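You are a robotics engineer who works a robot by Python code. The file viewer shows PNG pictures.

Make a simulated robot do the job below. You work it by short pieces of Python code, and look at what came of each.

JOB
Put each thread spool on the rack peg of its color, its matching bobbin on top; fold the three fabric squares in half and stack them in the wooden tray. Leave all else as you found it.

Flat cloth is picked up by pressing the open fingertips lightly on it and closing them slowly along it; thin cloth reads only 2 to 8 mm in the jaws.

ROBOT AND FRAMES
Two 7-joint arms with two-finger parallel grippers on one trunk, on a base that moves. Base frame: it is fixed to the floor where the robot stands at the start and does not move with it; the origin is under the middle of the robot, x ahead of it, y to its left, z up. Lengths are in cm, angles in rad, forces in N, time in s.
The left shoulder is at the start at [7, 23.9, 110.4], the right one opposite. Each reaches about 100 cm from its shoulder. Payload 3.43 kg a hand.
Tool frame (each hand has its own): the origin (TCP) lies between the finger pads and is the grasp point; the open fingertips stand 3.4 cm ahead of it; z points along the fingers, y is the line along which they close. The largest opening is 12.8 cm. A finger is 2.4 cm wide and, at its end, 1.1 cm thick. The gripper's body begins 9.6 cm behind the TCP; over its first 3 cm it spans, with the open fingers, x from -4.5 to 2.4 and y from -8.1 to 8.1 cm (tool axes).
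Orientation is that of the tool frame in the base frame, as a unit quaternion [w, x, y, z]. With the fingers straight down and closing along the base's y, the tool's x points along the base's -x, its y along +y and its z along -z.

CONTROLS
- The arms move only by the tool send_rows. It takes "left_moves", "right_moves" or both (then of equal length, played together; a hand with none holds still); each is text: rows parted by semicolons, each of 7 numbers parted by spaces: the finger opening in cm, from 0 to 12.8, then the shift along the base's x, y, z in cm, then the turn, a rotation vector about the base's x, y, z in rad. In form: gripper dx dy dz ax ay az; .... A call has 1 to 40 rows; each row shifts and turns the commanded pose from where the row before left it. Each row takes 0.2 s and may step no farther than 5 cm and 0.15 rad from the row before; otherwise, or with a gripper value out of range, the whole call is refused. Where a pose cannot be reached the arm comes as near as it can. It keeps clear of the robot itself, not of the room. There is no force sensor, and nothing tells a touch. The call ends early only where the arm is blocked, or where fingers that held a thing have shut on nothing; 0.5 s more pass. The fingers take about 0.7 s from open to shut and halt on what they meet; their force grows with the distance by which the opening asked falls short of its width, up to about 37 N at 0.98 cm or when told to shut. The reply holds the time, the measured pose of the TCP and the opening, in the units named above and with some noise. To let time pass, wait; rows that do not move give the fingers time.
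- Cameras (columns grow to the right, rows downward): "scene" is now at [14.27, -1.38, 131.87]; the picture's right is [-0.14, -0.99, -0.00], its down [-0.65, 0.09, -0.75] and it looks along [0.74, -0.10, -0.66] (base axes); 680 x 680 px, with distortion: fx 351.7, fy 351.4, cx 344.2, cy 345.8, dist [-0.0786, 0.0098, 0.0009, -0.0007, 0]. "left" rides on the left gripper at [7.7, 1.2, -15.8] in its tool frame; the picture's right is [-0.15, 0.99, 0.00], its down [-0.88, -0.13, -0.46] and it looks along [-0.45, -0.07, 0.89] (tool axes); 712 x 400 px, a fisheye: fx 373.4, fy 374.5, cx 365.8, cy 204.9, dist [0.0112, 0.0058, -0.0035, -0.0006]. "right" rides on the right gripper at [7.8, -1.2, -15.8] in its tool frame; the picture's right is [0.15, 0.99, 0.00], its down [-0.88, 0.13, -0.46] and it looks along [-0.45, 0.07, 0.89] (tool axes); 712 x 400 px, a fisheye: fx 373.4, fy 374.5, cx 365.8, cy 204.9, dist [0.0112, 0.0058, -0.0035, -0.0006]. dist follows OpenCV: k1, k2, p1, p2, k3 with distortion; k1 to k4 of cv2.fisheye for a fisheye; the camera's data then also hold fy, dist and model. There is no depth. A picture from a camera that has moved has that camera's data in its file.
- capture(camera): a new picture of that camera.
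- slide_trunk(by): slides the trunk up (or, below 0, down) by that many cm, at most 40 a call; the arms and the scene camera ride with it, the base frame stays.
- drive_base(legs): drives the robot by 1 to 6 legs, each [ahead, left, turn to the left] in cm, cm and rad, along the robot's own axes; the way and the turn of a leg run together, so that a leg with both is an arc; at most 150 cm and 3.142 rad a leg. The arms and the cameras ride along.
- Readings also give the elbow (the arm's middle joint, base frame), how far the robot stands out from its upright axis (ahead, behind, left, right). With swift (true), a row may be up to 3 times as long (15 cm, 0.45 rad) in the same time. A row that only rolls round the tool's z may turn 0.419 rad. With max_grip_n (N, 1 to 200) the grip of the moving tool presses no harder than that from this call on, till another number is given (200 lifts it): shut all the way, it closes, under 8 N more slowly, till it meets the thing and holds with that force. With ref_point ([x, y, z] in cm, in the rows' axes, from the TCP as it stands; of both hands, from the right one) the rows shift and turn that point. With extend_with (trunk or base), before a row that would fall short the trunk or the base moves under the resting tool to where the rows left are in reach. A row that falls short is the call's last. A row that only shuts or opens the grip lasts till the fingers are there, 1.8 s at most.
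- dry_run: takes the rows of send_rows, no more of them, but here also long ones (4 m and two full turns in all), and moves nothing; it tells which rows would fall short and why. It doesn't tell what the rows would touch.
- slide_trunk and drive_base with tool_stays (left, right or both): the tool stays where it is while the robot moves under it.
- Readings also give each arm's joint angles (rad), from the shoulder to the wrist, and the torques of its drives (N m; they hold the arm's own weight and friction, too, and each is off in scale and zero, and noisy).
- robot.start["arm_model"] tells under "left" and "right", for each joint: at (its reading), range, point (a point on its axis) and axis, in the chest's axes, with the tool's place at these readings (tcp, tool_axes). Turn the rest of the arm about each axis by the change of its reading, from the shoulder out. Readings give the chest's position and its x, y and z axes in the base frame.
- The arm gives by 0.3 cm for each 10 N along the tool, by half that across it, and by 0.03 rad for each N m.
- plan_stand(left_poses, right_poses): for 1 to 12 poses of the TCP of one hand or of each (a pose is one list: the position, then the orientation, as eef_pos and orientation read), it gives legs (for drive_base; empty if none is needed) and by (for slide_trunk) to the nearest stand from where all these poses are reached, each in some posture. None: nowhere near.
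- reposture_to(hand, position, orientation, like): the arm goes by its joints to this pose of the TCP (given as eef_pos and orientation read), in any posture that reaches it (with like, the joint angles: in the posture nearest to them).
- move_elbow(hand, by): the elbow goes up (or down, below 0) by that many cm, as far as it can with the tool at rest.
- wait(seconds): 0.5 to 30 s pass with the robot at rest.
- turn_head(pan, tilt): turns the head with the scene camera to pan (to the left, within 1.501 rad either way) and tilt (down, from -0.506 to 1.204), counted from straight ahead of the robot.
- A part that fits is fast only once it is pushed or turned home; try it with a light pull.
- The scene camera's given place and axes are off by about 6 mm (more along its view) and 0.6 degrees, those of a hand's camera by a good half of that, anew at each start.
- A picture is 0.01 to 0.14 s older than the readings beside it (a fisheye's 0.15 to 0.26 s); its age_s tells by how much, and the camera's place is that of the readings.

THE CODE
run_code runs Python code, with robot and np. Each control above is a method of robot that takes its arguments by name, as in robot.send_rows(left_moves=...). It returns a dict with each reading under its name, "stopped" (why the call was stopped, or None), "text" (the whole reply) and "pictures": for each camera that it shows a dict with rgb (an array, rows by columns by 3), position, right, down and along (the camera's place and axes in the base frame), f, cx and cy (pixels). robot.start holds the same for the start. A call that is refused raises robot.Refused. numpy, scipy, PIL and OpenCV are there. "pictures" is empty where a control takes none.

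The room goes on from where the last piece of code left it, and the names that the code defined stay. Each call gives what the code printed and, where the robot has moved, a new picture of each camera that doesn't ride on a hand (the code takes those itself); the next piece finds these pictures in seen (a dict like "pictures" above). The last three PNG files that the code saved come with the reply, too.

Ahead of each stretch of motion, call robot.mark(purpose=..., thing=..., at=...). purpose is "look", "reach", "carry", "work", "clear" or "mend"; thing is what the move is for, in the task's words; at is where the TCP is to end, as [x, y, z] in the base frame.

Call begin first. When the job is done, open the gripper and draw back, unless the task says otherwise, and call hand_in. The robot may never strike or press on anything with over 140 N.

Request:
begin()

```text
The code runs in /workdir/runs/start0.
time: 0.0
left_eef_pos: [54.91, 6.64, 102.97]
left_orientation: [-0.001, -0.001, 1.0, 0.0]
left_width: 12.8
left_joint angles: [1.864, 0.435, -1.518, 1.803, 1.871, -1.677, 1.391]
left_joint torques: [23.27, -0.4, 9.38, -2.35, 0.19, 0.25, -0.3]
left_elbow: [45.4, 39.1, 122.2]
right_eef_pos: [38.73, -35.06, 94.64]
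right_orientation: [-0.001, 0.0, 1.0, 0.0]
right_width: 12.8
right_joint angles: [1.386, 1.25, -1.059, 2.421, -1.356, 1.834, -1.957]
right_joint torques: [13.59, 0.72, 7.0, -1.89, 0.01, 0.18, -0.26]
right_elbow: [23.3, -63.7, 109.0]
trunk travel left (down, up): [-58.4, 35.6]
robot x, y, heading: [-0.11, -0.2, 0.002]
stands out: [59.0, 30.0, 45.0, 71.0]
chest position: [0.4, -0.13, 110.4]
chest axes: [[1.0, 0.0, -0.0036], [0.0, 1.0, 0.0012], [0.0036, -0.0012, 1.0]]
head pan, tilt: [-0.138, 0.716]
at 0 s; pictures: scene
```

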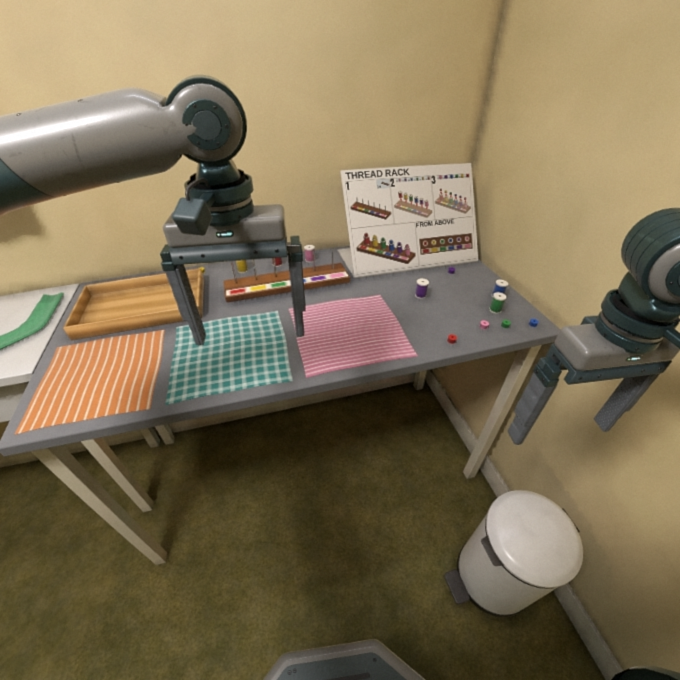

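```python
import pickle, cv2
from PIL import Image
print(robot.start.keys())
for k,v in robot.start.items():
    if k not in('pictures',): print(k, v)
p=robot.start['pictures']['scene']
print({k:v for k,v in p.items() if k!='rgb'})
L=robot.capture(camera='left'); R=robot.capture(camera='right')
print(L['text'])
print(L.keys())
Image.fromarray(L['pictures']['left']['rgb']).resize((1424,800),Image.LANCZOS).save('l.png')
Image.fromarray(R['pictures']['right']['rgb']).resize((1424,800),Image.LANCZOS).save('r.png')
Image.fromarray(p['rgb'][140:460,0:600]).resize((1800,960),Image.LANCZOS).save('s.png')
```

```text
dict_keys(['stopped', 'text', 'time', 'left_eef_pos', 'left_orientation', 'left_width', 'left_joint angles', 'left_joint torques', 'left_elbow', 'right_eef_pos', 'right_orientation', 'right_width', 'right_joint angles', 'right_joint torques', 'right_elbow', 'trunk travel left (down, up)', 'robot x, y, heading', 'stands out', 'chest position', 'chest axes', 'head pan, tilt', 'pictures', 'arm_model'])
stopped None
text time: 0.0
left_eef_pos: [54.91, 6.64, 102.97]
left_orientation: [-0.001, -0.001, 1.0, 0.0]
left_width: 12.8
left_joint angles: [1.864, 0.435, -1.518, 1.803, 1.871, -1.677, 1.391]
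left_joint torques: [23.27, -0.4, 9.38, -2.35, 0.19, 0.25, -0.3]
left_elbow: [45.4, 39.1, 122.2]
right_eef_pos: [38.73, -35.06, 94.64]
right_orientation: [-0.001, 0.0, 1.0, 0.0]
right_width: 12.8
right_joint angles: [1.386, 1.25, -1.059, 2.421, -1.356, 1.834, -1.957]
right_joint torques: [13.59, 0.72, 7.0, -1.89, 0.01, 0.18, -0.26]
right_elbow: [23.3, -63.7, 109.0]
trunk travel left (down, up): [-58.4, 35.6]
robot x, y, heading: [-0.11, -0.2, 0.002]
stands out: [59.0, 30.0, 45.0, 71.0]
chest position: [0.4, -0.13, 110.4]
chest axes: [[1.0, 0.0, -0.0036], [0.0, 1.0, 0.0012], [0.0036, -0.0012, 1.0]]
head pan, tilt: [-0.138, 0.716]
time 0.0
left_eef_pos [54.91, 6.64, 102.97]
left_orientation [-0.001, -0.001, 1.0, 0.0]
left_width 12.8
left_joint angles [1.864, 0.435, -1.518, 1.803, 1.871, -1.677, 1.391]
left_joint torques [23.27, -0.4, 9.38, -2.35, 0.19, 0.25, -0.3]
left_elbow [45.4, 39.1, 122.2]
right_eef_pos [38.73, -35.06, 94.64]
right_orientation [-0.001, 0.0, 1.0, 0.0]
right_width 12.8
right_joint angles [1.386, 1.25, -1.059, 2.421, -1.356, 1.834, -1.957]
right_joint torques [13.59, 0.72, 7.0, -1.89, 0.01, 0.18, -0.26]
right_elbow [23.3, -63.7, 109.0]
trunk travel left (down, up) [-58.4, 35.6]
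robot x, y, heading [-0.11, -0.2, 0.002]
stands out [59.0, 30.0, 45.0, 71.0]
chest position [0.4, -0.13, 110.4]
chest axes [[1.0, 0.0, -0.0036], [0.0, 1.0, 0.0012], [0.0036, -0.0012, 1.0]]
head pan, tilt [-0.138, 0.716]
arm_model {'left': {'at': [1.86419, 0.43529, -1.51861, 1.8024, 1.87047, -1.67656, 1.39138], 'range': [[-1.15192, 2.96706], [-0.40143, 2.56563], [-2.56563, 2.56563], [0.03491, 2.51327], [-2.86234, 2.86234], [-2.00713, 2.00713], [-3.00197, 3.00197]], 'point': [[6.6, 16.46, 0.04], [6.6, 24.08, 0.03], [17.75, 29.5, 3.44], [45.01, 39.2, 11.95], [49.97, 29.33, 14.09], [54.05, 6.94, 16.58], [54.08, 6.93, 11.08]], 'axis': [[0.0, -1.0, 0.0012], [-0.2927, 0.0011, 0.9562], [-0.8671, -0.4219, -0.2649], [0.3134, -0.0485, -0.9484], [-0.178, 0.978, -0.1088], [-0.9837, -0.1796, -0.0046], [-0.0051, 0.0024, 1.0]], 'slides': [False, False, False, False, False, False, False], 'tcp': [54.17, 6.88, -7.02], 'tool_axes': [[-1.0, -0.0011, -0.0051], [-0.001, 1.0, -0.0024], [0.0051, -0.0024, -1.0]]}, 'right': {'at': [1.38492, 1.24931, -1.05907, 2.42112, -1.3556, 1.83399, -1.95669], 'range': [[-1.15192, 2.96706], [-0.40143, 2.56563], [-2.56563, 2.56563], [0.03491, 2.51327], [-2.86234, 2.86234], [-2.00713, 2.00713], [-3.00197, 3.00197]], 'point': [[6.6, -16.2, 0.08], [6.6, -23.81, 0.09], [10.6, -36.01, -0.63], [22.86, -63.56, -1.23], [29.64, -55.29, 2.27], [37.92, -34.8, 8.23], [37.95, -34.81, 2.73]], 'axis': [[0.0, -1.0, 0.0012], [-0.1812, -0.0012, -0.9834], [0.3107, -0.9488, -0.0561], [-0.2988, -0.1536, 0.9419], [0.3617, 0.8951, 0.2607], [-0.9265, 0.3762, -0.0059], [0.0057, -0.0017, -1.0]], 'slides': [False, False, False, False, False, False, False], 'tcp': [38.05, -34.84, -15.37], 'tool_axes': [[-1.0, -0.0002, -0.0057], [-0.0002, 1.0, -0.0017], [0.0057, -0.0017, -1.0]]}}
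{'position': array([ 14.27,  -1.38, 131.87]), 'right': array([-1.367e-01, -9.906e-01, -7.000e-04]), 'down': array([-0.6529,  0.0906, -0.752 ]), 'along': array([ 0.745 , -0.1024, -0.6592]), 'f': 351.7, 'cx': 344.2, 'cy': 345.8, 'fy': 351.4, 'dist': array([-0.0786,  0.0098,  0.0009, -0.0007,  0.    ]), 'model': 'radial', 'age_s': 0.038}
taken
dict_keys(['stopped', 'text', 'taken', 'pictures'])
at 0 s; pictures: l.png, r.png, s.png
```

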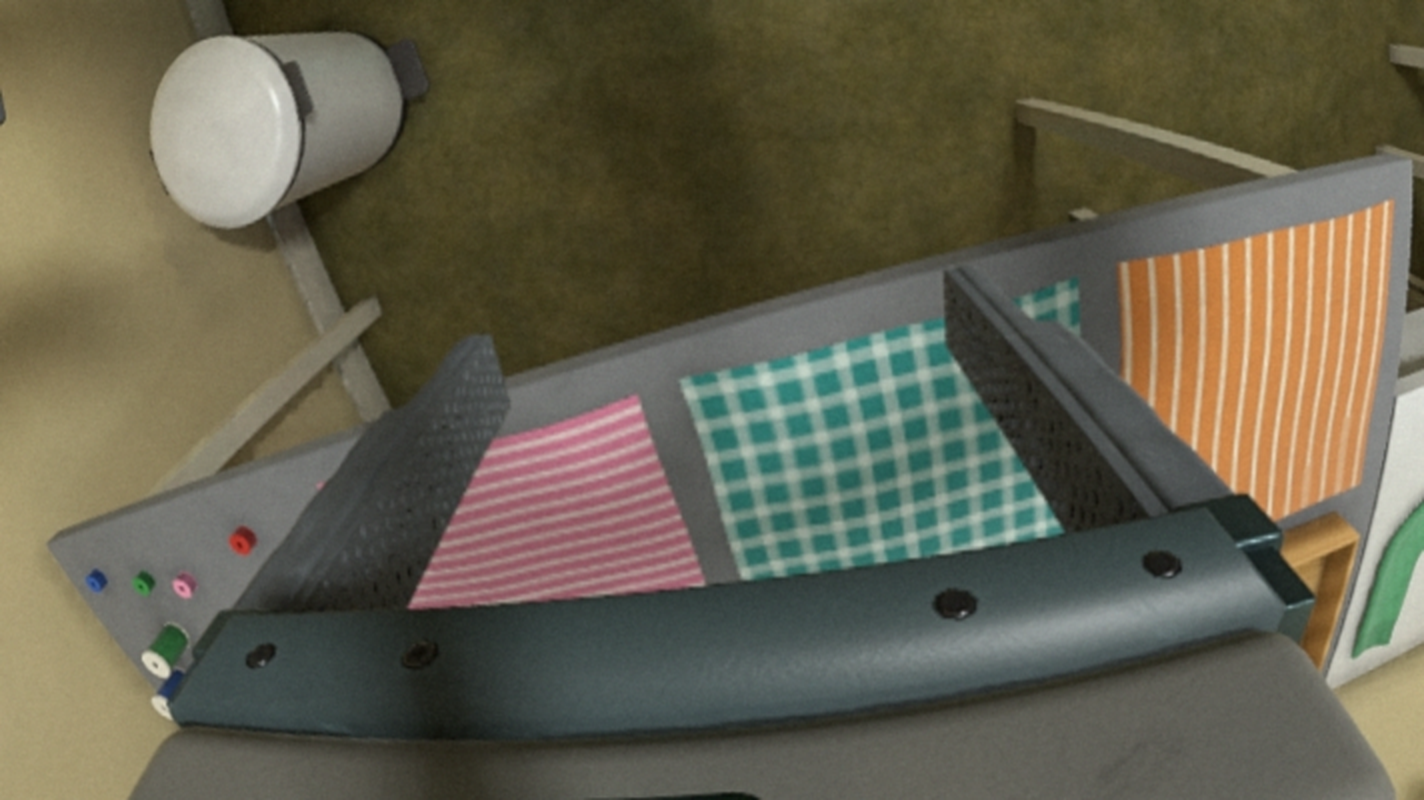

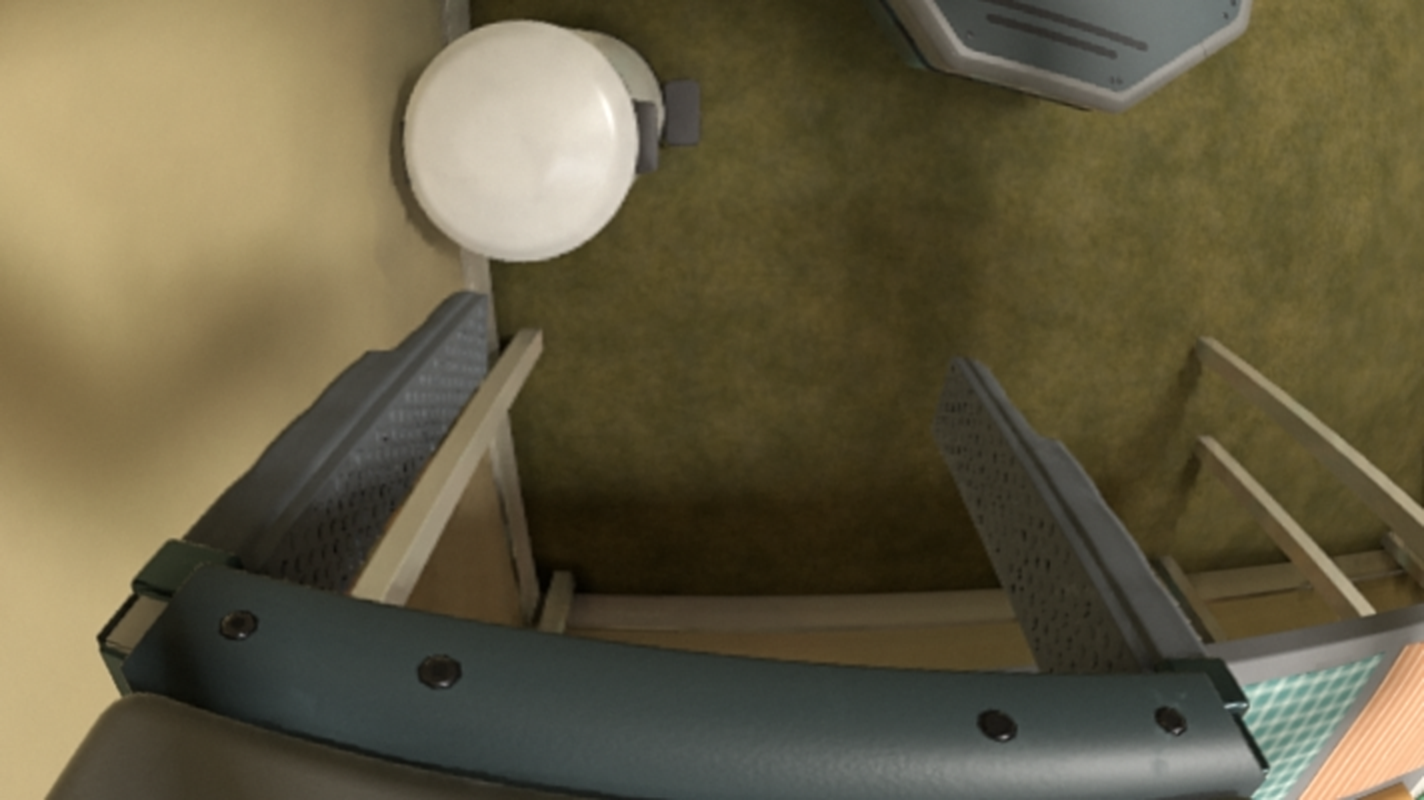

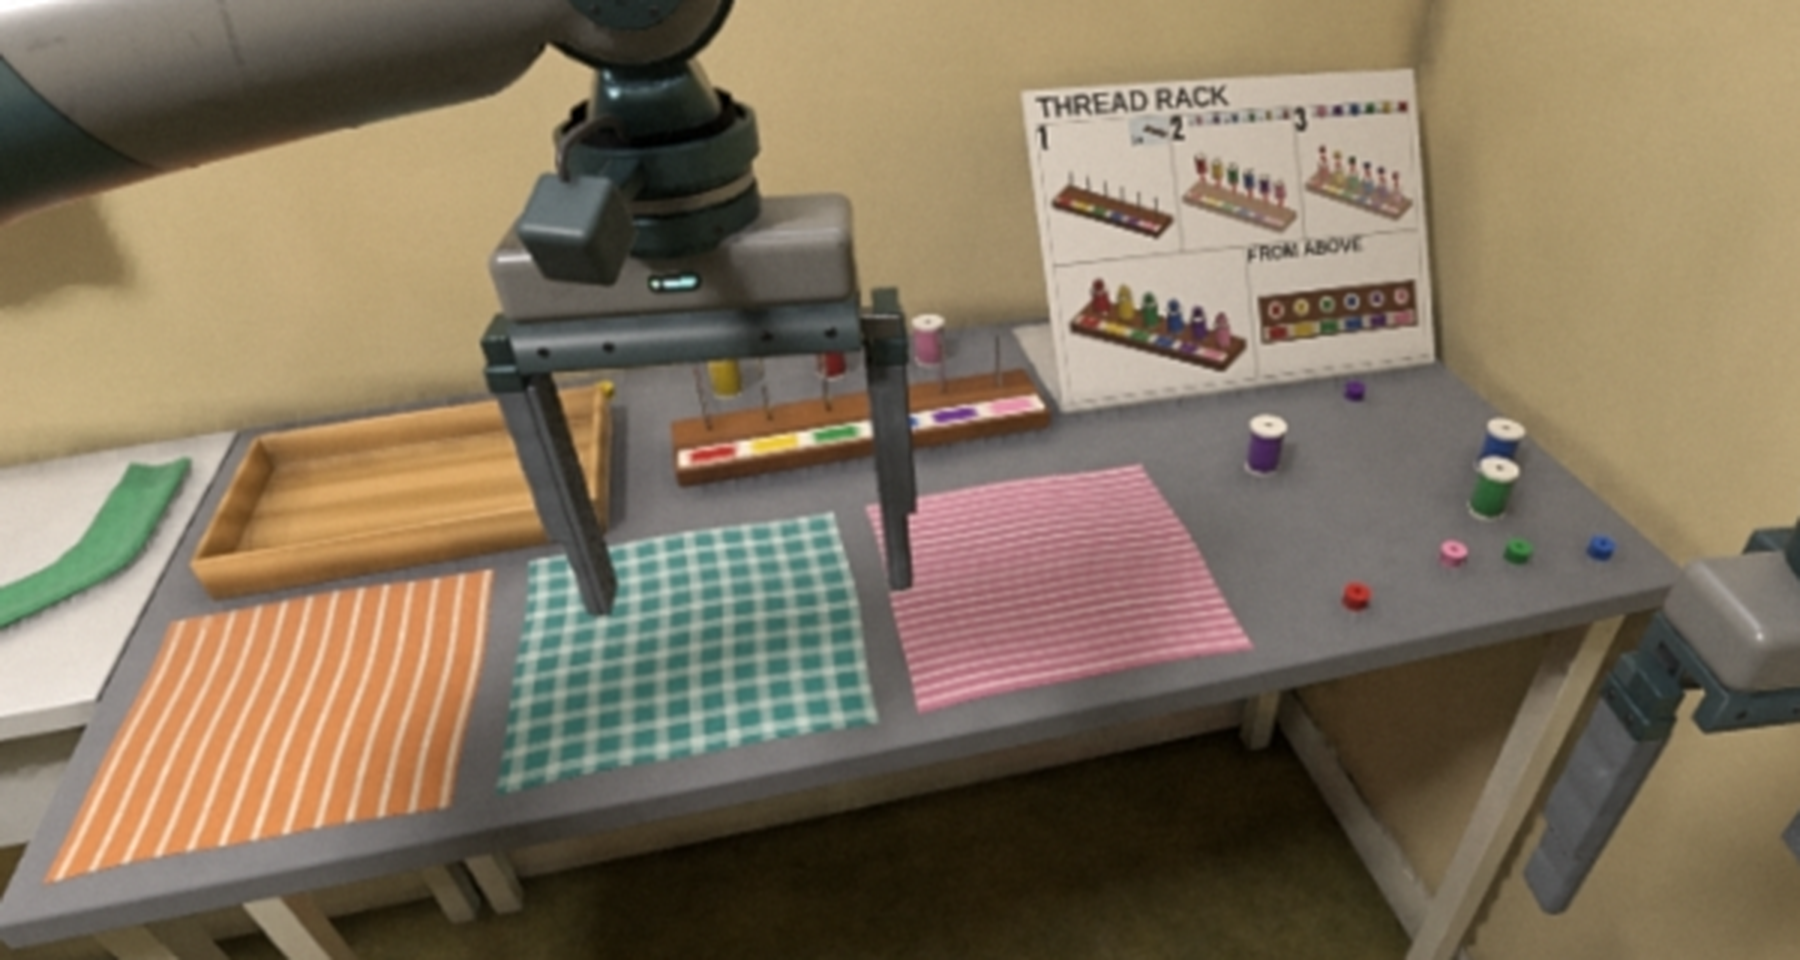

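```python
from scipy.spatial.transform import Rotation as Rot
from scipy.optimize import least_squares
np.set_printoptions(precision=2,suppress=True,linewidth=160)
def Kof(p): return np.array([[p['f'],0,p['cx']],[0,p.get('fy',p['f']),p['cy']],[0,0,1.]])
def Rof(p): return np.array([p['right'],p['down'],p['along']],float)
def ray(p,uv):
    uv=np.array(uv,float).reshape(-1,1,2)
    if p['model']=='radial': n=cv2.undistortPointsIter(uv,Kof(p),np.array(p['dist'],float),None,None,(cv2.TERM_CRITERIA_COUNT|cv2.TERM_CRITERIA_EPS,50,1e-9))
    else: n=cv2.fisheye.undistortPoints(uv,Kof(p),np.array(p['dist'],float).reshape(4,1))
    n=n.reshape(-1,2); d=np.c_[n,np.ones(len(n))]@Rof(p)
    return d/np.linalg.norm(d,axis=1)[:,None]
def proj(p,X):
    X=np.array(X,float).reshape(-1,3); c=(X-p['position'])@Rof(p).T
    if p['model']=='radial': u,_=cv2.projectPoints(c.reshape(-1,1,3),np.zeros(3),np.zeros(3),Kof(p),np.array(p['dist'],float))
    else: u,_=cv2.fisheye.projectPoints(c.reshape(-1,1,3),np.zeros(3),np.zeros(3),Kof(p),np.array(p['dist'],float).reshape(4,1))
    return u.reshape(-1,2)
def onz(p,uv,z):
    d=ray(p,uv); t=(z-p['position'][2])/d[:,2]
    r=p['position']+d*t[:,None]
    return r[0] if len(r)==1 else r
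def tri(obs):
    A=np.zeros((3,3));b=np.zeros(3)
    for p,uv in obs:
        d=ray(p,uv)[0];M=np.eye(3)-np.outer(d,d);A+=M;b+=M@p['position']
    X=np.linalg.solve(A,b)
    return X,[round(float(np.linalg.norm(proj(p,X)[0]-uv)),1) for p,uv in obs]
def crop(p,box,s,name,grid=0,marks=None):
    img=p['rgb'] if isinstance(p,dict) else p
    x0,y0,x1,y1=box
    im=cv2.resize(np.ascontiguousarray(img[y0:y1,x0:x1]),None,fx=s,fy=s,interpolation=cv2.INTER_CUBIC)
    if grid:
        for x in range((x0//grid+1)*grid,x1,grid):
            X=int((x-x0+.5)*s);cv2.line(im,(X,0),(X,8),(255,255,0),1);cv2.putText(im,str(x),(X-12,20),0,.4,(255,255,0),1)
        for y in range((y0//grid+1)*grid,y1,grid):
            Y=int((y-y0+.5)*s);cv2.line(im,(0,Y),(8,Y),(255,255,0),1);cv2.putText(im,str(y),(10,Y+4),0,.4,(255,255,0),1)
    if marks is not None:
        for u in marks:
            cv2.drawMarker(im,(int((u[0]-x0+.5)*s),int((u[1]-y0+.5)*s)),(0,255,255),cv2.MARKER_CROSS,10,1)
    Image.fromarray(im).save(name); return im
S0=robot.start['pictures']['scene'];L0=L['pictures']['left'];R0=R['pictures']['right']
print({k:v for k,v in L0.items() if k!='rgb'})
def s3(x,y): return ((x+.5)/3-.5,(y+.5)/3-.5+140)
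def l2(x,y): return ((x+.5)/2-.5,(y+.5)/2-.5)
pairs={'teal NR':((878,721),(681,379)),'teal NL':((498,795),(1079,278)),'pink NL':((920,712),(638,396)),'or NR':((446,807),(1120,263)),'or NL':((48,881),(1394,201)),'red bob':((1356,595),(242,541)),'pink bob':((1453,552),(183,586)),'green bob':((1518,550),(143,583)),'blue bob':((1600,547),(96,580)),'green spool top':((1499,467),(156,664))}
for k,(a,b) in pairs.items(): print(k,*tri([(S0,s3(*a)),(L0,l2(*b))]))
crop(S0,(330,150,500,290),8,'s.png')
crop(S0,(180,225,370,315),8,'s2.png',grid=10)
```

```text
{'position': array([ 47.11,   7.67, 118.66]), 'right': array([ 0.15,  0.99, -0.  ]), 'down': array([ 0.88, -0.13,  0.45]), 'along': array([ 0.45, -0.07, -0.89]), 'f': 373.4, 'cx': 365.8, 'cy': 204.9, 'fy': 374.5, 'dist': array([ 0.01,  0.01, -0.  , -0.  ]), 'model': 'fisheye', 'age_s': 0.17}
teal NR [64.15  2.27 79.87] [0.6, 1.0]
teal NL [61.33 26.67 79.15] [2.7, 3.9]
pink NL [65.1  -0.55 79.34] [0.4, 0.6]
or NR [60.68 29.68 79.1 ] [3.7, 5.3]
or NL [57.98 54.9  78.18] [4.3, 4.6]
red bob [ 72.61 -34.66  79.49] [0.5, 0.8]
pink bob [ 76.84 -44.77  79.46] [0.5, 0.7]
green bob [ 76.6  -50.56  79.24] [0.6, 0.8]
blue bob [ 76.18 -57.98  79.17] [0.5, 0.6]
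green spool top [ 83.4  -51.13  82.85] [1.0, 1.3]
at 0 s; pictures: s.png, s2.png
```

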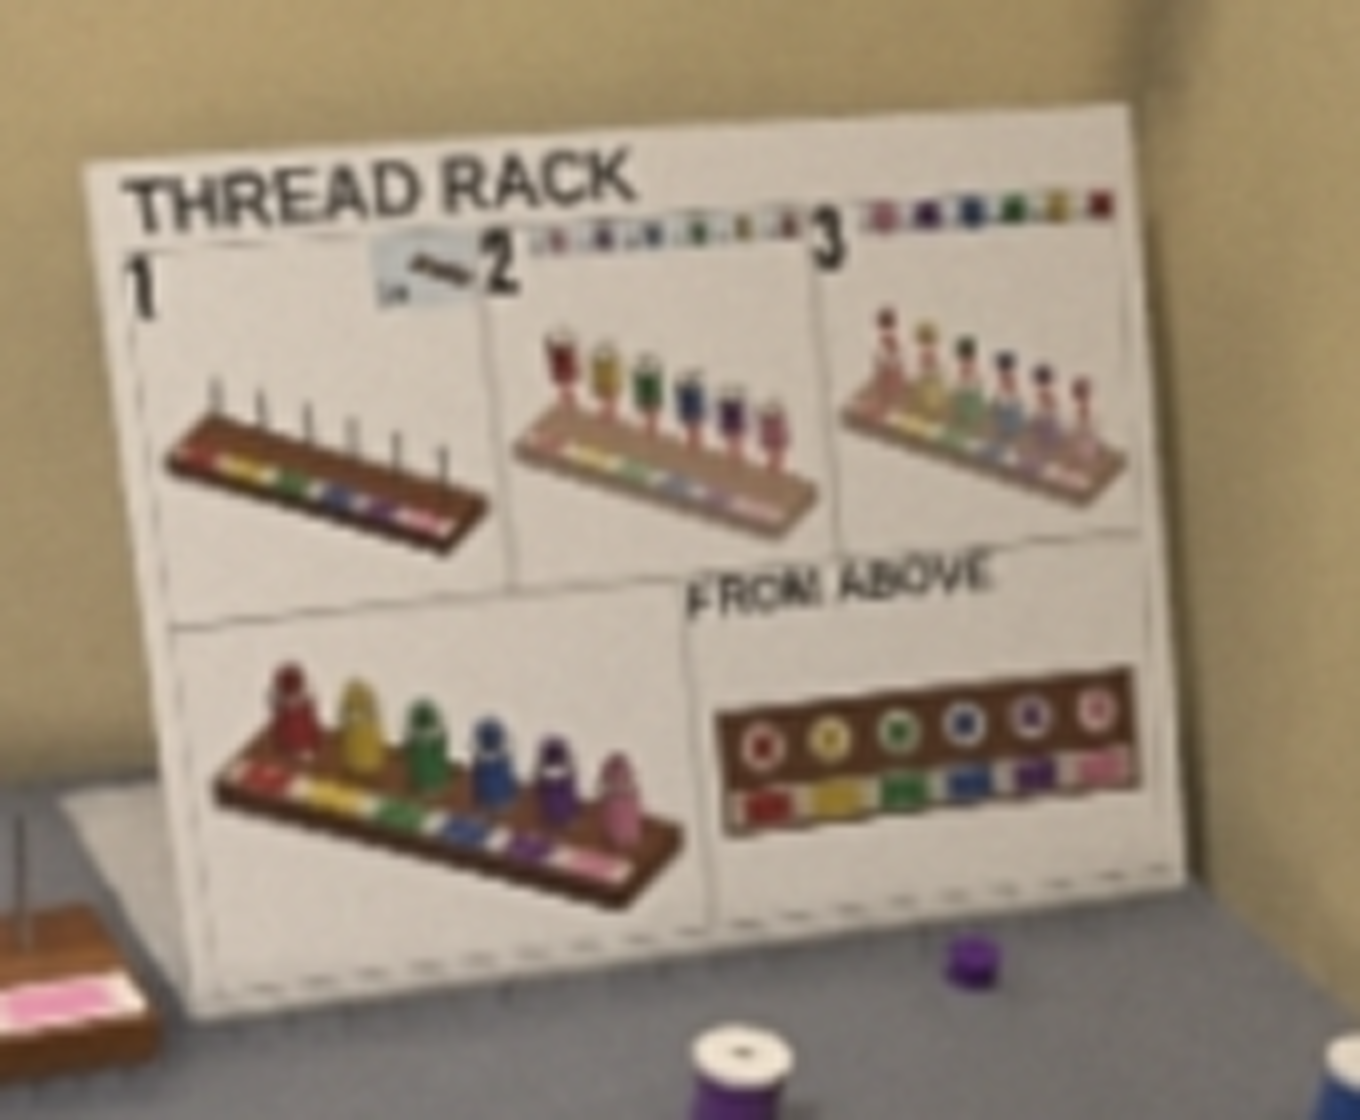

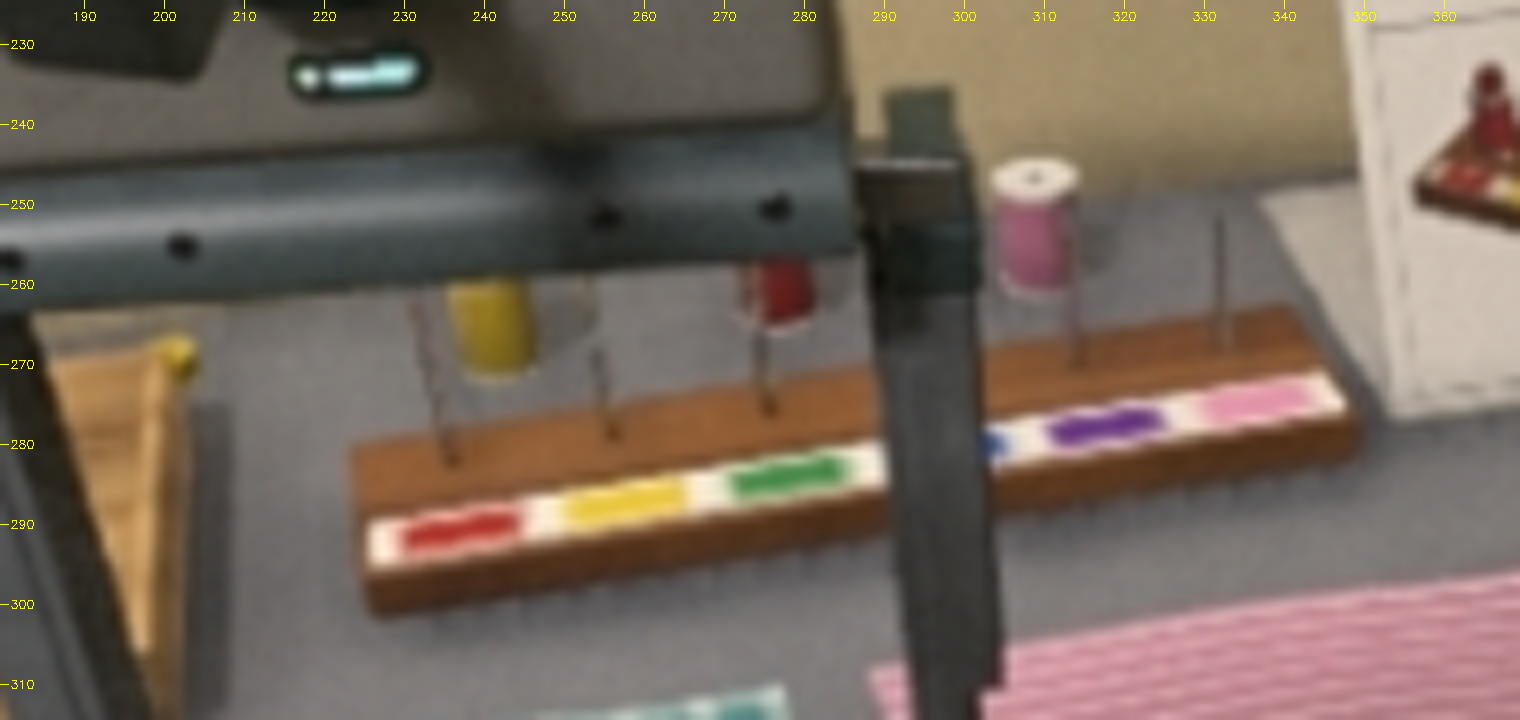

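```python
ZT=78.7
def s8(x,y): return ((x+.5)/8-.5+180,(y+.5)/8-.5+225)
pts={'or NL':(48,881),'or NR':(446,807),'or FR':(492,571),'or FL':(170,622),'teal NL':(498,795),'teal NR':(878,721),'teal FR':(834,513),'teal FL':(529,562),'pink NL':(920,712),'pink NR':(1252,648),'pink FR':(1141,465),'pink FL':(867,507),
'table NR':(1680,575),'table FR':(1440,362),'table NL':(0,925),'table FL':(238,432),'table back':(1000,328),'tray NL bot':(215,598),'tray NR bot':(600,535),'sign L':(1062,410),'sign R':(1436,360),'purple bob':(1354,395),'purple sp':(1262,467),'green sp':(1487,510),'red bob':(1356,601)}
for k,a in pts.items(): print(k,onz(S0,s3(*a),ZT))
for k,a in {'rack NL':(375,615),'rack NR':(1358,460),'yel sp':(497,365),'red sp':(778,320),'pink sp':(1038,283),'yel bob':(178,365)}.items(): print(k,onz(S0,s8(*a),ZT))
for a in [(452,460),(612,433),(768,407),(1075,362),(1227,347)]: print('peg base',onz(S0,s8(*a),ZT+1.8))
print('bin',onz(S0,(535,535),35), onz(S0,(505,580),0))
print('wall floor', onz(S0,(430,385),0),onz(S0,(500,490),0),onz(S0,(600,665),0))
print('legs',onz(S0,(468,477),0),onz(S0,(162,565),0))
print('base front',onz(S0,(370,641),25))
def ortho(p,xr,yr,z,s,name,marks=None):
    xs=np.arange(xr[1],xr[0],-1/s);ys=np.arange(yr[1],yr[0],-1/s)
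    X,Y=np.meshgrid(xs,ys,indexing='ij');P=np.c_[X.ravel(),Y.ravel(),np.full(X.size,z)]
    uv=proj(p,P).astype(np.float32).reshape(X.shape+(2,))
    im=cv2.remap(p['rgb'],uv[...,0],uv[...,1],cv2.INTER_CUBIC)
    g=5 if s>12 else 10
    for x in range(int(np.ceil(xr[0]/g))*g,int(xr[1])+1,g):
        r=int((xr[1]-x)*s);cv2.line(im,(0,r),(12,r),(255,255,0),1);cv2.putText(im,str(x),(14,r+4),0,.45,(255,255,0),1)
        for y in range(int(np.ceil(yr[0]/g))*g,int(yr[1])+1,g): cv2.drawMarker(im,(int((yr[1]-y)*s),r),(0,255,255),cv2.MARKER_CROSS,5,1)
    for y in range(int(np.ceil(yr[0]/g))*g,int(yr[1])+1,g):
        c=int((yr[1]-y)*s);cv2.line(im,(c,0),(c,12),(255,255,0),1);cv2.putText(im,str(y),(c-10,26),0,.45,(255,255,0),1)
    if marks is not None:
        for m in marks: cv2.drawMarker(im,(int((yr[1]-m[1])*s),int((xr[1]-m[0])*s)),(255,0,0),cv2.MARKER_TILTED_CROSS,10,1)
    if name: Image.fromarray(im).save(name)
    return im
_=ortho(S0,(45,130),(-80,75),ZT,10,'o.png')
```

```text
or NL [58.06 55.4  78.7 ]
or NR [61.22 30.68 78.7 ]
or FR [86.4  33.74 78.7 ]
or FL [83.56 59.17 78.7 ]
teal NL [61.83 27.44 78.7 ]
teal NR [65.2   2.45 78.7 ]
teal FR [90.48  5.59 78.7 ]
teal FL [87.19 30.88 78.7 ]
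pink NL [65.66 -0.47 78.7 ]
pink NR [ 68.82 -25.26  78.7 ]
pink FR [ 94.23 -22.35  78.7 ]
pink FL [90.98  2.73 78.7 ]
table NR [ 72.45 -63.49  78.7 ]
table FR [110.14 -59.06  78.7 ]
table NL [54.94 56.81 78.7 ]
table FL [114.18  66.68  78.7 ]
table back [124.06 -12.69  78.7 ]
tray NL bot [86.21 56.63 78.7 ]
tray NR bot [90.17 25.52 78.7 ]
sign L [105.06 -16.72  78.7 ]
sign R [110.62 -58.82  78.7 ]
purple bob [104.27 -46.89  78.7 ]
purple sp [ 92.44 -33.36  78.7 ]
green sp [ 83.27 -51.25  78.7 ]
red bob [ 72.94 -35.01  78.7 ]
rack NL [96.86 19.49 78.7 ]
rack NR [101.99 -14.95  78.7 ]
yel sp [113.79  16.82  78.7 ]
red sp [115.74   6.05  78.7 ]
pink sp [117.31  -4.28  78.7 ]
yel bob [115.85  29.32  78.7 ]
peg base [103.69  17.21  80.5 ]
peg base [104.71  11.64  80.5 ]
peg base [105.72   6.09  80.5 ]
peg base [107.39  -5.16  80.5 ]
peg base [107.73 -10.86  80.5 ]
bin [ 41.   -56.38  35.  ] [ 38.8  -58.77   0.  ]
wall floor [127.44 -60.85   0.  ] [ 69.2  -71.06   0.  ] [ 11.77 -77.12   0.  ]
legs [ 76.6  -60.51   0.  ] [59.05 55.47  0.  ]
base front [26.72 -9.39 25.  ]
at 0 s; pictures: o.png
```

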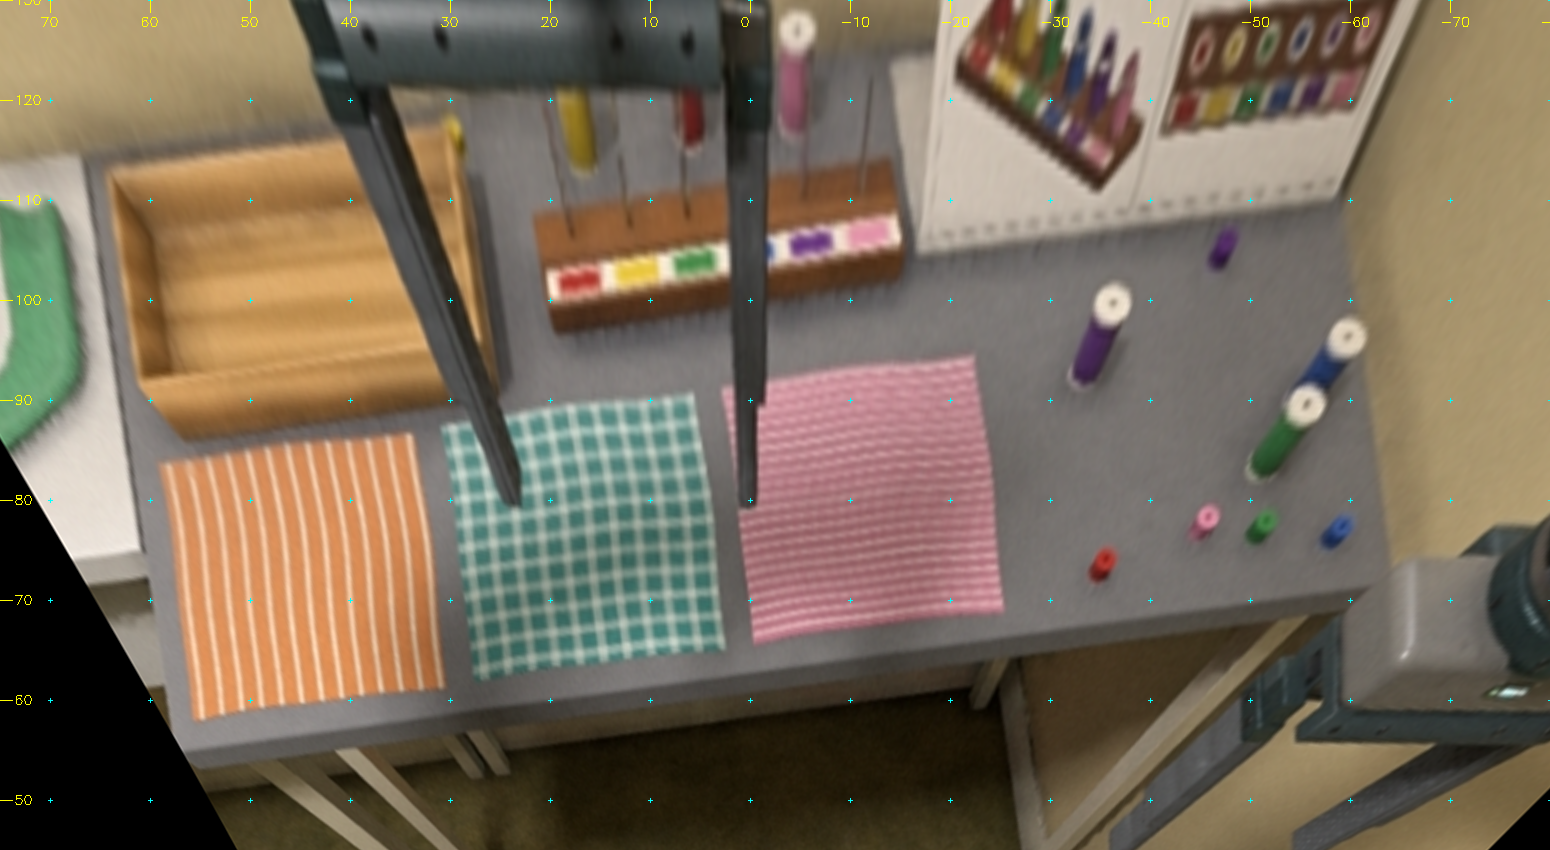

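```python
A=0.135
U=np.array([np.cos(A),np.sin(A),0]);V=np.array([-np.sin(A),np.cos(A),0]);Z=np.array([0,0,1.])
TB=np.array([U,V,Z])
def t2b(t): return np.array(t,float)@TB
def b2t(b): return np.array(b,float)@TB.T
AM=robot.start['arm_model']
def fk(h,q):
    m=AM[h];Rm=np.eye(3);t=np.zeros(3);pts=[]
    for i in range(7):
        p=np.array(m['point'][i]);a=np.array(m['axis'][i]);a=a/np.linalg.norm(a)
        pts.append(Rm@p+t)
        Ri=Rot.from_rotvec(a*(q[i]-m['at'][i])).as_matrix()
        t=t+Rm@(p-Ri@p);Rm=Rm@Ri
    return Rm@np.array(m['tcp'])+t, Rm@np.array(m['tool_axes']).T, np.array(pts)
def toolR(yaw=0,pitch=0,roll=0):
    # in table frame: yaw about z; pitch>0: fingertips point away from the camera side (forward at yaw 0)
    R0_=np.array([[-1,0,0],[0,1,0],[0,0,-1.]]).T
    return Rot.from_euler('z',yaw).as_matrix()@Rot.from_euler('y',-pitch).as_matrix()@Rot.from_euler('x',roll).as_matrix()@R0_
def ik(h,p,Rm,q0,ez=None,w=0.02):
    lo,hi=np.array(AM[h]['range']).T
    def f(q):
        P,Rq,pts=fk(h,q)
        r=[P-p,20*Rot.from_matrix(Rq@Rm.T).as_rotvec(),w*(q-q0)]
        if ez is not None: r.append([0.05*(pts[3][2]-ez)])
        return np.concatenate(r)
    s=least_squares(f,np.clip(q0,lo+.02,hi-.02),bounds=(lo+.01,hi-.01))
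    P,Rq,pts=fk(h,s.x)
    return s.x,np.linalg.norm(P-p),pts
print(toolR(0,.5))
for k,a in pts.items(): print(k,b2t(onz(S0,s3(*a),ZT)))
# sign top corners: assume same v as the bottom corners
for top,bot in [((1022,91),(1062,410)),((1413,69),(1436,360))]:
    vb=b2t(onz(S0,s3(*bot),ZT))[1];d=b2t(ray(S0,s3(*top))[0]);o=b2t(S0['position'])
    print('sign top',[ (o+d*(uu-o[0])/d[0]) for uu in (106,110,114)])
r=robot.dry_run(right_moves='12.8 10 0 0 0 0 0; 12.8 10 0 0 0 0 0');print(r)
```

```text
[[-0.88  0.    0.48]
 [ 0.    1.    0.  ]
 [-0.48  0.   -0.88]]
or NL [64.99 47.08 78.7 ]
or NR [64.79 22.16 78.7 ]
or FR [90.16 21.81 78.7 ]
or FL [90.76 47.38 78.7 ]
teal NL [64.96 18.87 78.7 ]
teal NR [64.94 -6.34 78.7 ]
teal FR [90.41 -6.64 78.7 ]
teal FL [90.56 18.86 78.7 ]
pink NL [65.  -9.3 78.7]
pink NR [ 64.8 -34.3  78.7]
pink FR [ 90.36 -34.83  78.7 ]
pink FL [90.52 -9.54 78.7 ]
table NR [ 63.25 -72.66  78.7 ]
table FR [101.18 -73.35  78.7 ]
table NL [62.09 48.9  78.7 ]
table FL [122.11  50.7   78.7 ]
table back [121.22 -29.27  78.7 ]
tray NL bot [93.05 44.51 78.7 ]
tray NR bot [92.79 13.15 78.7 ]
sign L [101.85 -30.71  78.7 ]
sign R [101.7  -73.17  78.7 ]
purple bob [ 97.01 -60.49  78.7 ]
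purple sp [ 87.11 -45.5   78.7 ]
green sp [ 75.61 -61.99  78.7 ]
red bob [ 67.57 -44.5   78.7 ]
sign top [array([106.  , -27.96, 107.82]), array([110.  , -29.03, 106.78]), array([114.  , -30.1 , 105.73])]
sign top [array([106.  , -65.76, 107.72]), array([110.  , -68.48, 106.67]), array([114.  , -71.19, 105.62])]
{'stopped': None, 'text': 'every row is in reach', 'every row is in reach': '', 'pictures': {}}
at 0 s; pictures: scene
```

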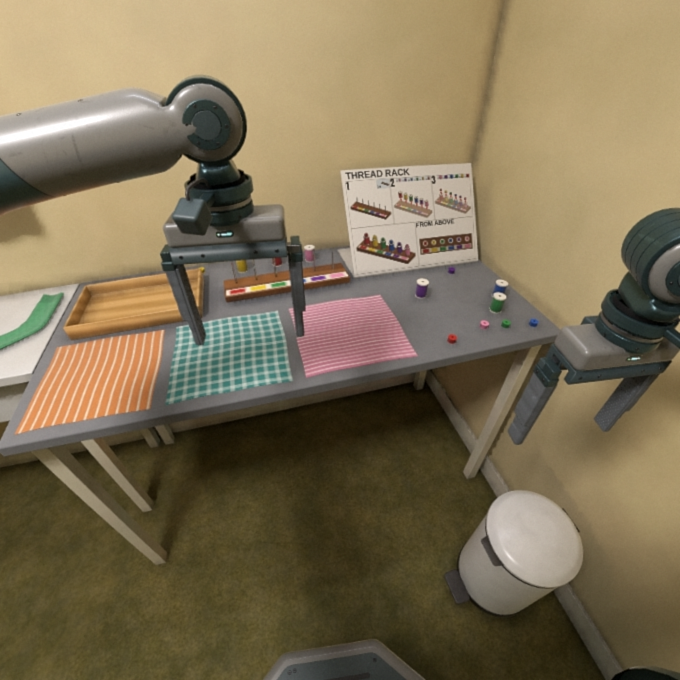

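```python
tg={'right':[('purple sp',87,-45.5,0,.35),('green sp',75.7,-62,0,.35),('blue sp',83,-66,0,.35),('blue bob',67.7,-67.7,0,.2),('blue bob y',67.7,-67.7,-.9,.2),('red bob',67.6,-44.5,0,.2),('purple bob',97,-60.5,0,.3),('pink peg',105,-25.3,0,.35),('red peg',105,3,0,.35),('pink sp',115.7,-20,0,.35),('red sp',115.5,-9.6,0,.35),('yel sp',115,1.4,0,.35),('yel bob',118.8,13.5,0,.35)],
'left':[('red sp',115.5,-9.6,0,.35),('yel sp',115,1.4,0,.35),('yel bob',118.8,13.5,0,.35),('yel peg',105,-2.5,0,.35)]}
for (u0,v0,cz) in [(37,0,110.4),(37,0,120),(40,-3,120)]:
    print('stand',u0,v0,cz)
    c=np.array([u0+.5,v0,cz])
    for h in tg:
        for n,u,v,yaw,pi in tg[h]:
            p=np.array([u,v,82.5])-c
            q,e,P=ik(h,p,toolR(yaw,pi),np.array(AM[h]['at']))
            print(h,n,'err %.1f'%e,q,'elb',P[3]+c,'d %.0f'%np.linalg.norm(P[5]-P[1]))
```

```text
stand 37 0 110.4
right purple sp err 0.0 [ 1.11  1.45 -1.25  2.2  -1.94  1.24 -2.34] elb [ 52.14 -65.93 107.73] d 41
right green sp err 0.0 [ 1.27  1.87 -1.54  2.07 -1.7   0.97 -2.89] elb [ 35.15 -65.74 113.37] d 45
right blue sp err 0.0 [ 0.68  1.74 -0.99  1.82 -1.57  0.91 -2.99] elb [ 42.73 -66.51 115.05] d 52
right blue bob err 0.6 [ 0.78  2.01 -1.28  2.04 -1.57  0.85 -2.99] elb [ 33.85 -63.88 122.14] d 46
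right blue bob y err 0.0 [ 1.29  1.94 -1.55  2.07 -1.77  1.22 -2.06] elb [ 32.04 -64.9  114.02] d 45
right red bob err 1.3 [ 2.68  2.08 -2.51  2.5  -1.8   1.84 -2.54] elb [ 37.97 -62.18  92.14] d 31
right purple bob err 0.0 [ 1.15  1.33 -1.2   1.57 -1.73  1.25 -2.91] elb [ 56.51 -64.74 106.4 ] d 59
right pink peg err 0.0 [ 1.27  0.77 -1.3   1.8  -2.05  1.48 -2.16] elb [ 75.76 -51.53 101.81] d 53
right red peg err 0.0 [ 1.37  0.19 -1.44  1.55 -2.11  1.57 -1.82] elb [ 86.   -28.93 102.45] d 60
right pink sp err 0.0 [ 1.37  0.52 -1.37  1.36 -2.02  1.39 -2.31] elb [ 82.23 -42.31 103.4 ] d 64
right red sp err 0.0 [ 1.39  0.34 -1.41  1.3  -2.04  1.41 -2.18] elb [ 85.04 -34.94 103.72] d 65
right yel sp err 0.0 [ 1.42  0.12 -1.46  1.15 -2.04  1.41 -2.1 ] elb [ 86.61 -25.64 104.48] d 68
right yel bob err 0.0 [ 1.47 -0.37 -1.53  0.32 -1.9   1.24 -2.41] elb [ 82.77  -5.4  107.01] d 77
left red sp err 0.0 [ 1.58 -0.11 -1.8   0.89  1.41 -1.21  1.07] elb [ 86.36  16.32 110.04] d 72
left yel sp err 0.0 [ 1.59  0.17 -1.78  1.2   1.35 -1.21  1.11] elb [ 86.88  28.01 110.58] d 67
left yel bob err 0.0 [ 1.58  0.34 -1.77  1.16  1.38 -1.17  0.89] elb [ 85.54  35.42 110.16] d 68
left yel peg err 0.0 [ 1.59  0.19 -1.77  1.56  1.25 -1.32  1.44] elb [ 86.76  29.16 110.88] d 59
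stand 37 0 120
right purple sp err 0.0 [ 0.95  1.39 -1.35  2.12 -2.14  1.06 -2.28] elb [ 53.38 -65.39 114.49] d 44
right green sp err 0.0 [ 1.08  1.77 -1.64  2.   -1.87  0.69 -2.78] elb [ 39.21 -66.43 122.48] d 47
right blue sp err 0.0 [ 1.03  1.63 -1.5   1.75 -1.69  0.76 -2.97] elb [ 44.78 -66.77 120.  ] d 54
right blue bob err 0.2 [ 0.27  1.92 -1.16  1.94 -1.57  0.46 -2.99] elb [ 42.1  -65.02 132.09] d 49
right blue bob y err 0.0 [ 1.15  1.85 -1.71  2.   -1.92  0.95 -1.95] elb [ 35.98 -65.89 123.24] d 47
right red bob err 0.0 [ 0.97  1.69 -1.63  2.5  -2.26  1.03 -2.13] elb [ 42.57 -66.74 120.95] d 31
right purple bob err 0.0 [ 1.02  1.29 -1.26  1.5  -1.77  1.05 -2.91] elb [ 57.4  -64.08 113.18] d 61
right pink peg err 0.0 [ 1.14  0.75 -1.36  1.73 -2.18  1.34 -2.15] elb [ 74.81 -50.8  106.88] d 55
right red peg err 0.0 [ 1.23  0.18 -1.5   1.48 -2.24  1.46 -1.83] elb [ 84.55 -28.43 106.36] d 61
right pink sp err 0.0 [ 1.25  0.49 -1.42  1.28 -2.1   1.25 -2.31] elb [ 81.54 -41.24 108.24] d 65
right red sp err 0.0 [ 1.27  0.31 -1.46  1.22 -2.13  1.28 -2.19] elb [ 84.16 -33.89 108.26] d 67
right yel sp err 0.0 [ 1.3   0.09 -1.51  1.06 -2.12  1.28 -2.11] elb [ 85.56 -24.49 108.83] d 69
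right yel bob err 0.6 [ 1.34 -0.39 -1.57  0.24 -1.95  1.08 -2.42] elb [ 81.43  -4.46 111.27] d 77
left red sp err 0.0 [ 1.44 -0.15 -1.87  0.78  1.36 -1.1   1.05] elb [ 85.52  14.54 113.73] d 73
left yel sp err 0.0 [ 1.46  0.13 -1.84  1.12  1.27 -1.1   1.12] elb [ 86.64  26.6  114.57] d 69
left yel bob err 0.0 [ 1.45  0.3  -1.82  1.08  1.32 -1.04  0.9 ] elb [ 85.56  33.89 114.45] d 69
left yel peg err 0.0 [ 1.46  0.17 -1.83  1.49  1.12 -1.23  1.46] elb [ 86.5   28.16 114.45] d 61
stand 40 -3 120
right purple sp err 0.0 [ 0.93  1.4  -1.36  2.24 -2.22  1.1  -2.15] elb [ 56.04 -68.44 114.36] d 40
right green sp err 0.0 [ 1.09  1.82 -1.7   2.13 -2.    0.69 -2.65] elb [ 40.23 -69.11 123.19] d 44
right blue sp err 0.0 [ 1.04  1.69 -1.56  1.9  -1.8   0.74 -2.83] elb [ 45.58 -69.74 121.08] d 50
right blue bob err 0.0 [ 1.08  1.94 -1.73  2.04 -1.74  0.75 -2.99] elb [ 35.73 -67.88 125.61] d 46
right blue bob y err 0.0 [ 1.2   1.91 -1.78  2.13 -2.    0.96 -1.86] elb [ 36.42 -68.29 123.54] d 44
right red bob err 1.8 [ 2.02  1.81 -2.56  2.5  -2.14  1.19 -2.33] elb [ 40.66 -68.85 114.  ] d 31
right purple bob err 0.0 [ 1.01  1.34 -1.3   1.67 -1.83  1.03 -2.77] elb [ 58.31 -67.86 114.15] d 57
right pink peg err 0.0 [ 1.12  0.74 -1.36  1.84 -2.22  1.39 -2.05] elb [ 77.95 -53.26 106.12] d 52
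right red peg err 0.0 [ 1.22  0.14 -1.51  1.53 -2.25  1.5  -1.75] elb [ 87.56 -29.47 105.86] d 60
right pink sp err 0.0 [ 1.23  0.49 -1.42  1.41 -2.14  1.3  -2.2 ] elb [ 84.3  -44.32 107.59] d 63
right red sp err 0.0 [ 1.26  0.3  -1.46  1.32 -2.16  1.33 -2.08] elb [ 87.08 -36.46 107.66] d 65
right yel sp err 0.0 [ 1.29  0.07 -1.51  1.15 -2.16  1.33 -2.01] elb [ 88.43 -26.68 108.34] d 68
right yel bob err 0.2 [ 1.33 -0.39 -1.57  0.36 -2.    1.14 -2.29] elb [ 84.37  -7.46 111.  ] d 76
left red sp err 0.0 [ 1.46 -0.01 -1.86  1.07  1.27 -1.13  1.21] elb [ 89.55  17.39 114.5 ] d 69
left yel sp err 0.0 [ 1.46  0.24 -1.83  1.31  1.2  -1.13  1.22] elb [ 89.12  28.34 114.76] d 65
left yel bob err 0.0 [ 1.46  0.42 -1.82  1.26  1.26 -1.05  0.98] elb [ 87.2   35.6  114.82] d 66
left yel peg err 0.0 [ 1.44  0.26 -1.82  1.65  1.06 -1.27  1.52] elb [ 88.9   29.   114.02] d 57
at 0 s; pictures: none, as the robot has not moved
```

```python
robot.mark(purpose='reach',thing='thread spools',at=[79,-23.5,104.6])
r=robot.slide_trunk(by=10)
r=robot.drive_base(legs=[[36,3.7,0.133]])
print(r['text'])
ST=r
PICS={}
def cap(c,name=None):
    p=robot.capture(camera=c)['pictures'][c]
    if name: PICS[name]=p
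    return p
def save2(p,name,s=2): Image.fromarray(cv2.resize(p['rgb'],None,fx=s,fy=s,interpolation=cv2.INTER_CUBIC)).save(name)
L1=cap('left','L1');R1=cap('right','R1');S1=cap('scene','S1')
save2(L1,'l.png');save2(R1,'r.png')
```

```text
time: 4.9
left_eef_pos: [88.33, 19.97, 112.9]
left_orientation: [-0.002, -0.067, 0.998, 0.001]
left_width: 12.8
left_joint angles: [1.862, 0.435, -1.518, 1.801, 1.869, -1.677, 1.391]
left_joint torques: [24.47, -0.04, 9.83, -2.52, 0.4, 0.22, -0.3]
left_elbow: [74.6, 50.8, 132.2]
right_eef_pos: [77.83, -23.53, 104.61]
right_orientation: [-0.002, -0.067, 0.998, 0.001]
right_width: 12.8
right_joint angles: [1.381, 1.25, -1.056, 2.421, -1.356, 1.834, -1.958]
right_joint torques: [14.11, 1.3, 7.08, -1.44, 0.17, 0.17, -0.2]
right_elbow: [66.2, -54.0, 119.0]
trunk travel left (down, up): [-68.5, 25.5]
robot x, y, heading: [34.59, 5.85, 0.134]
stands out: [60.0, 30.0, 45.0, 72.0]
chest position: [35.2, 6.0, 120.46]
chest axes: [[0.9911, 0.1329, -0.0042], [-0.1329, 0.9911, 0.0011], [0.0043, -0.0006, 1.0]]
head pan, tilt: [-0.138, 0.716]
at 5 s; pictures: scene, l.png, r.png
```

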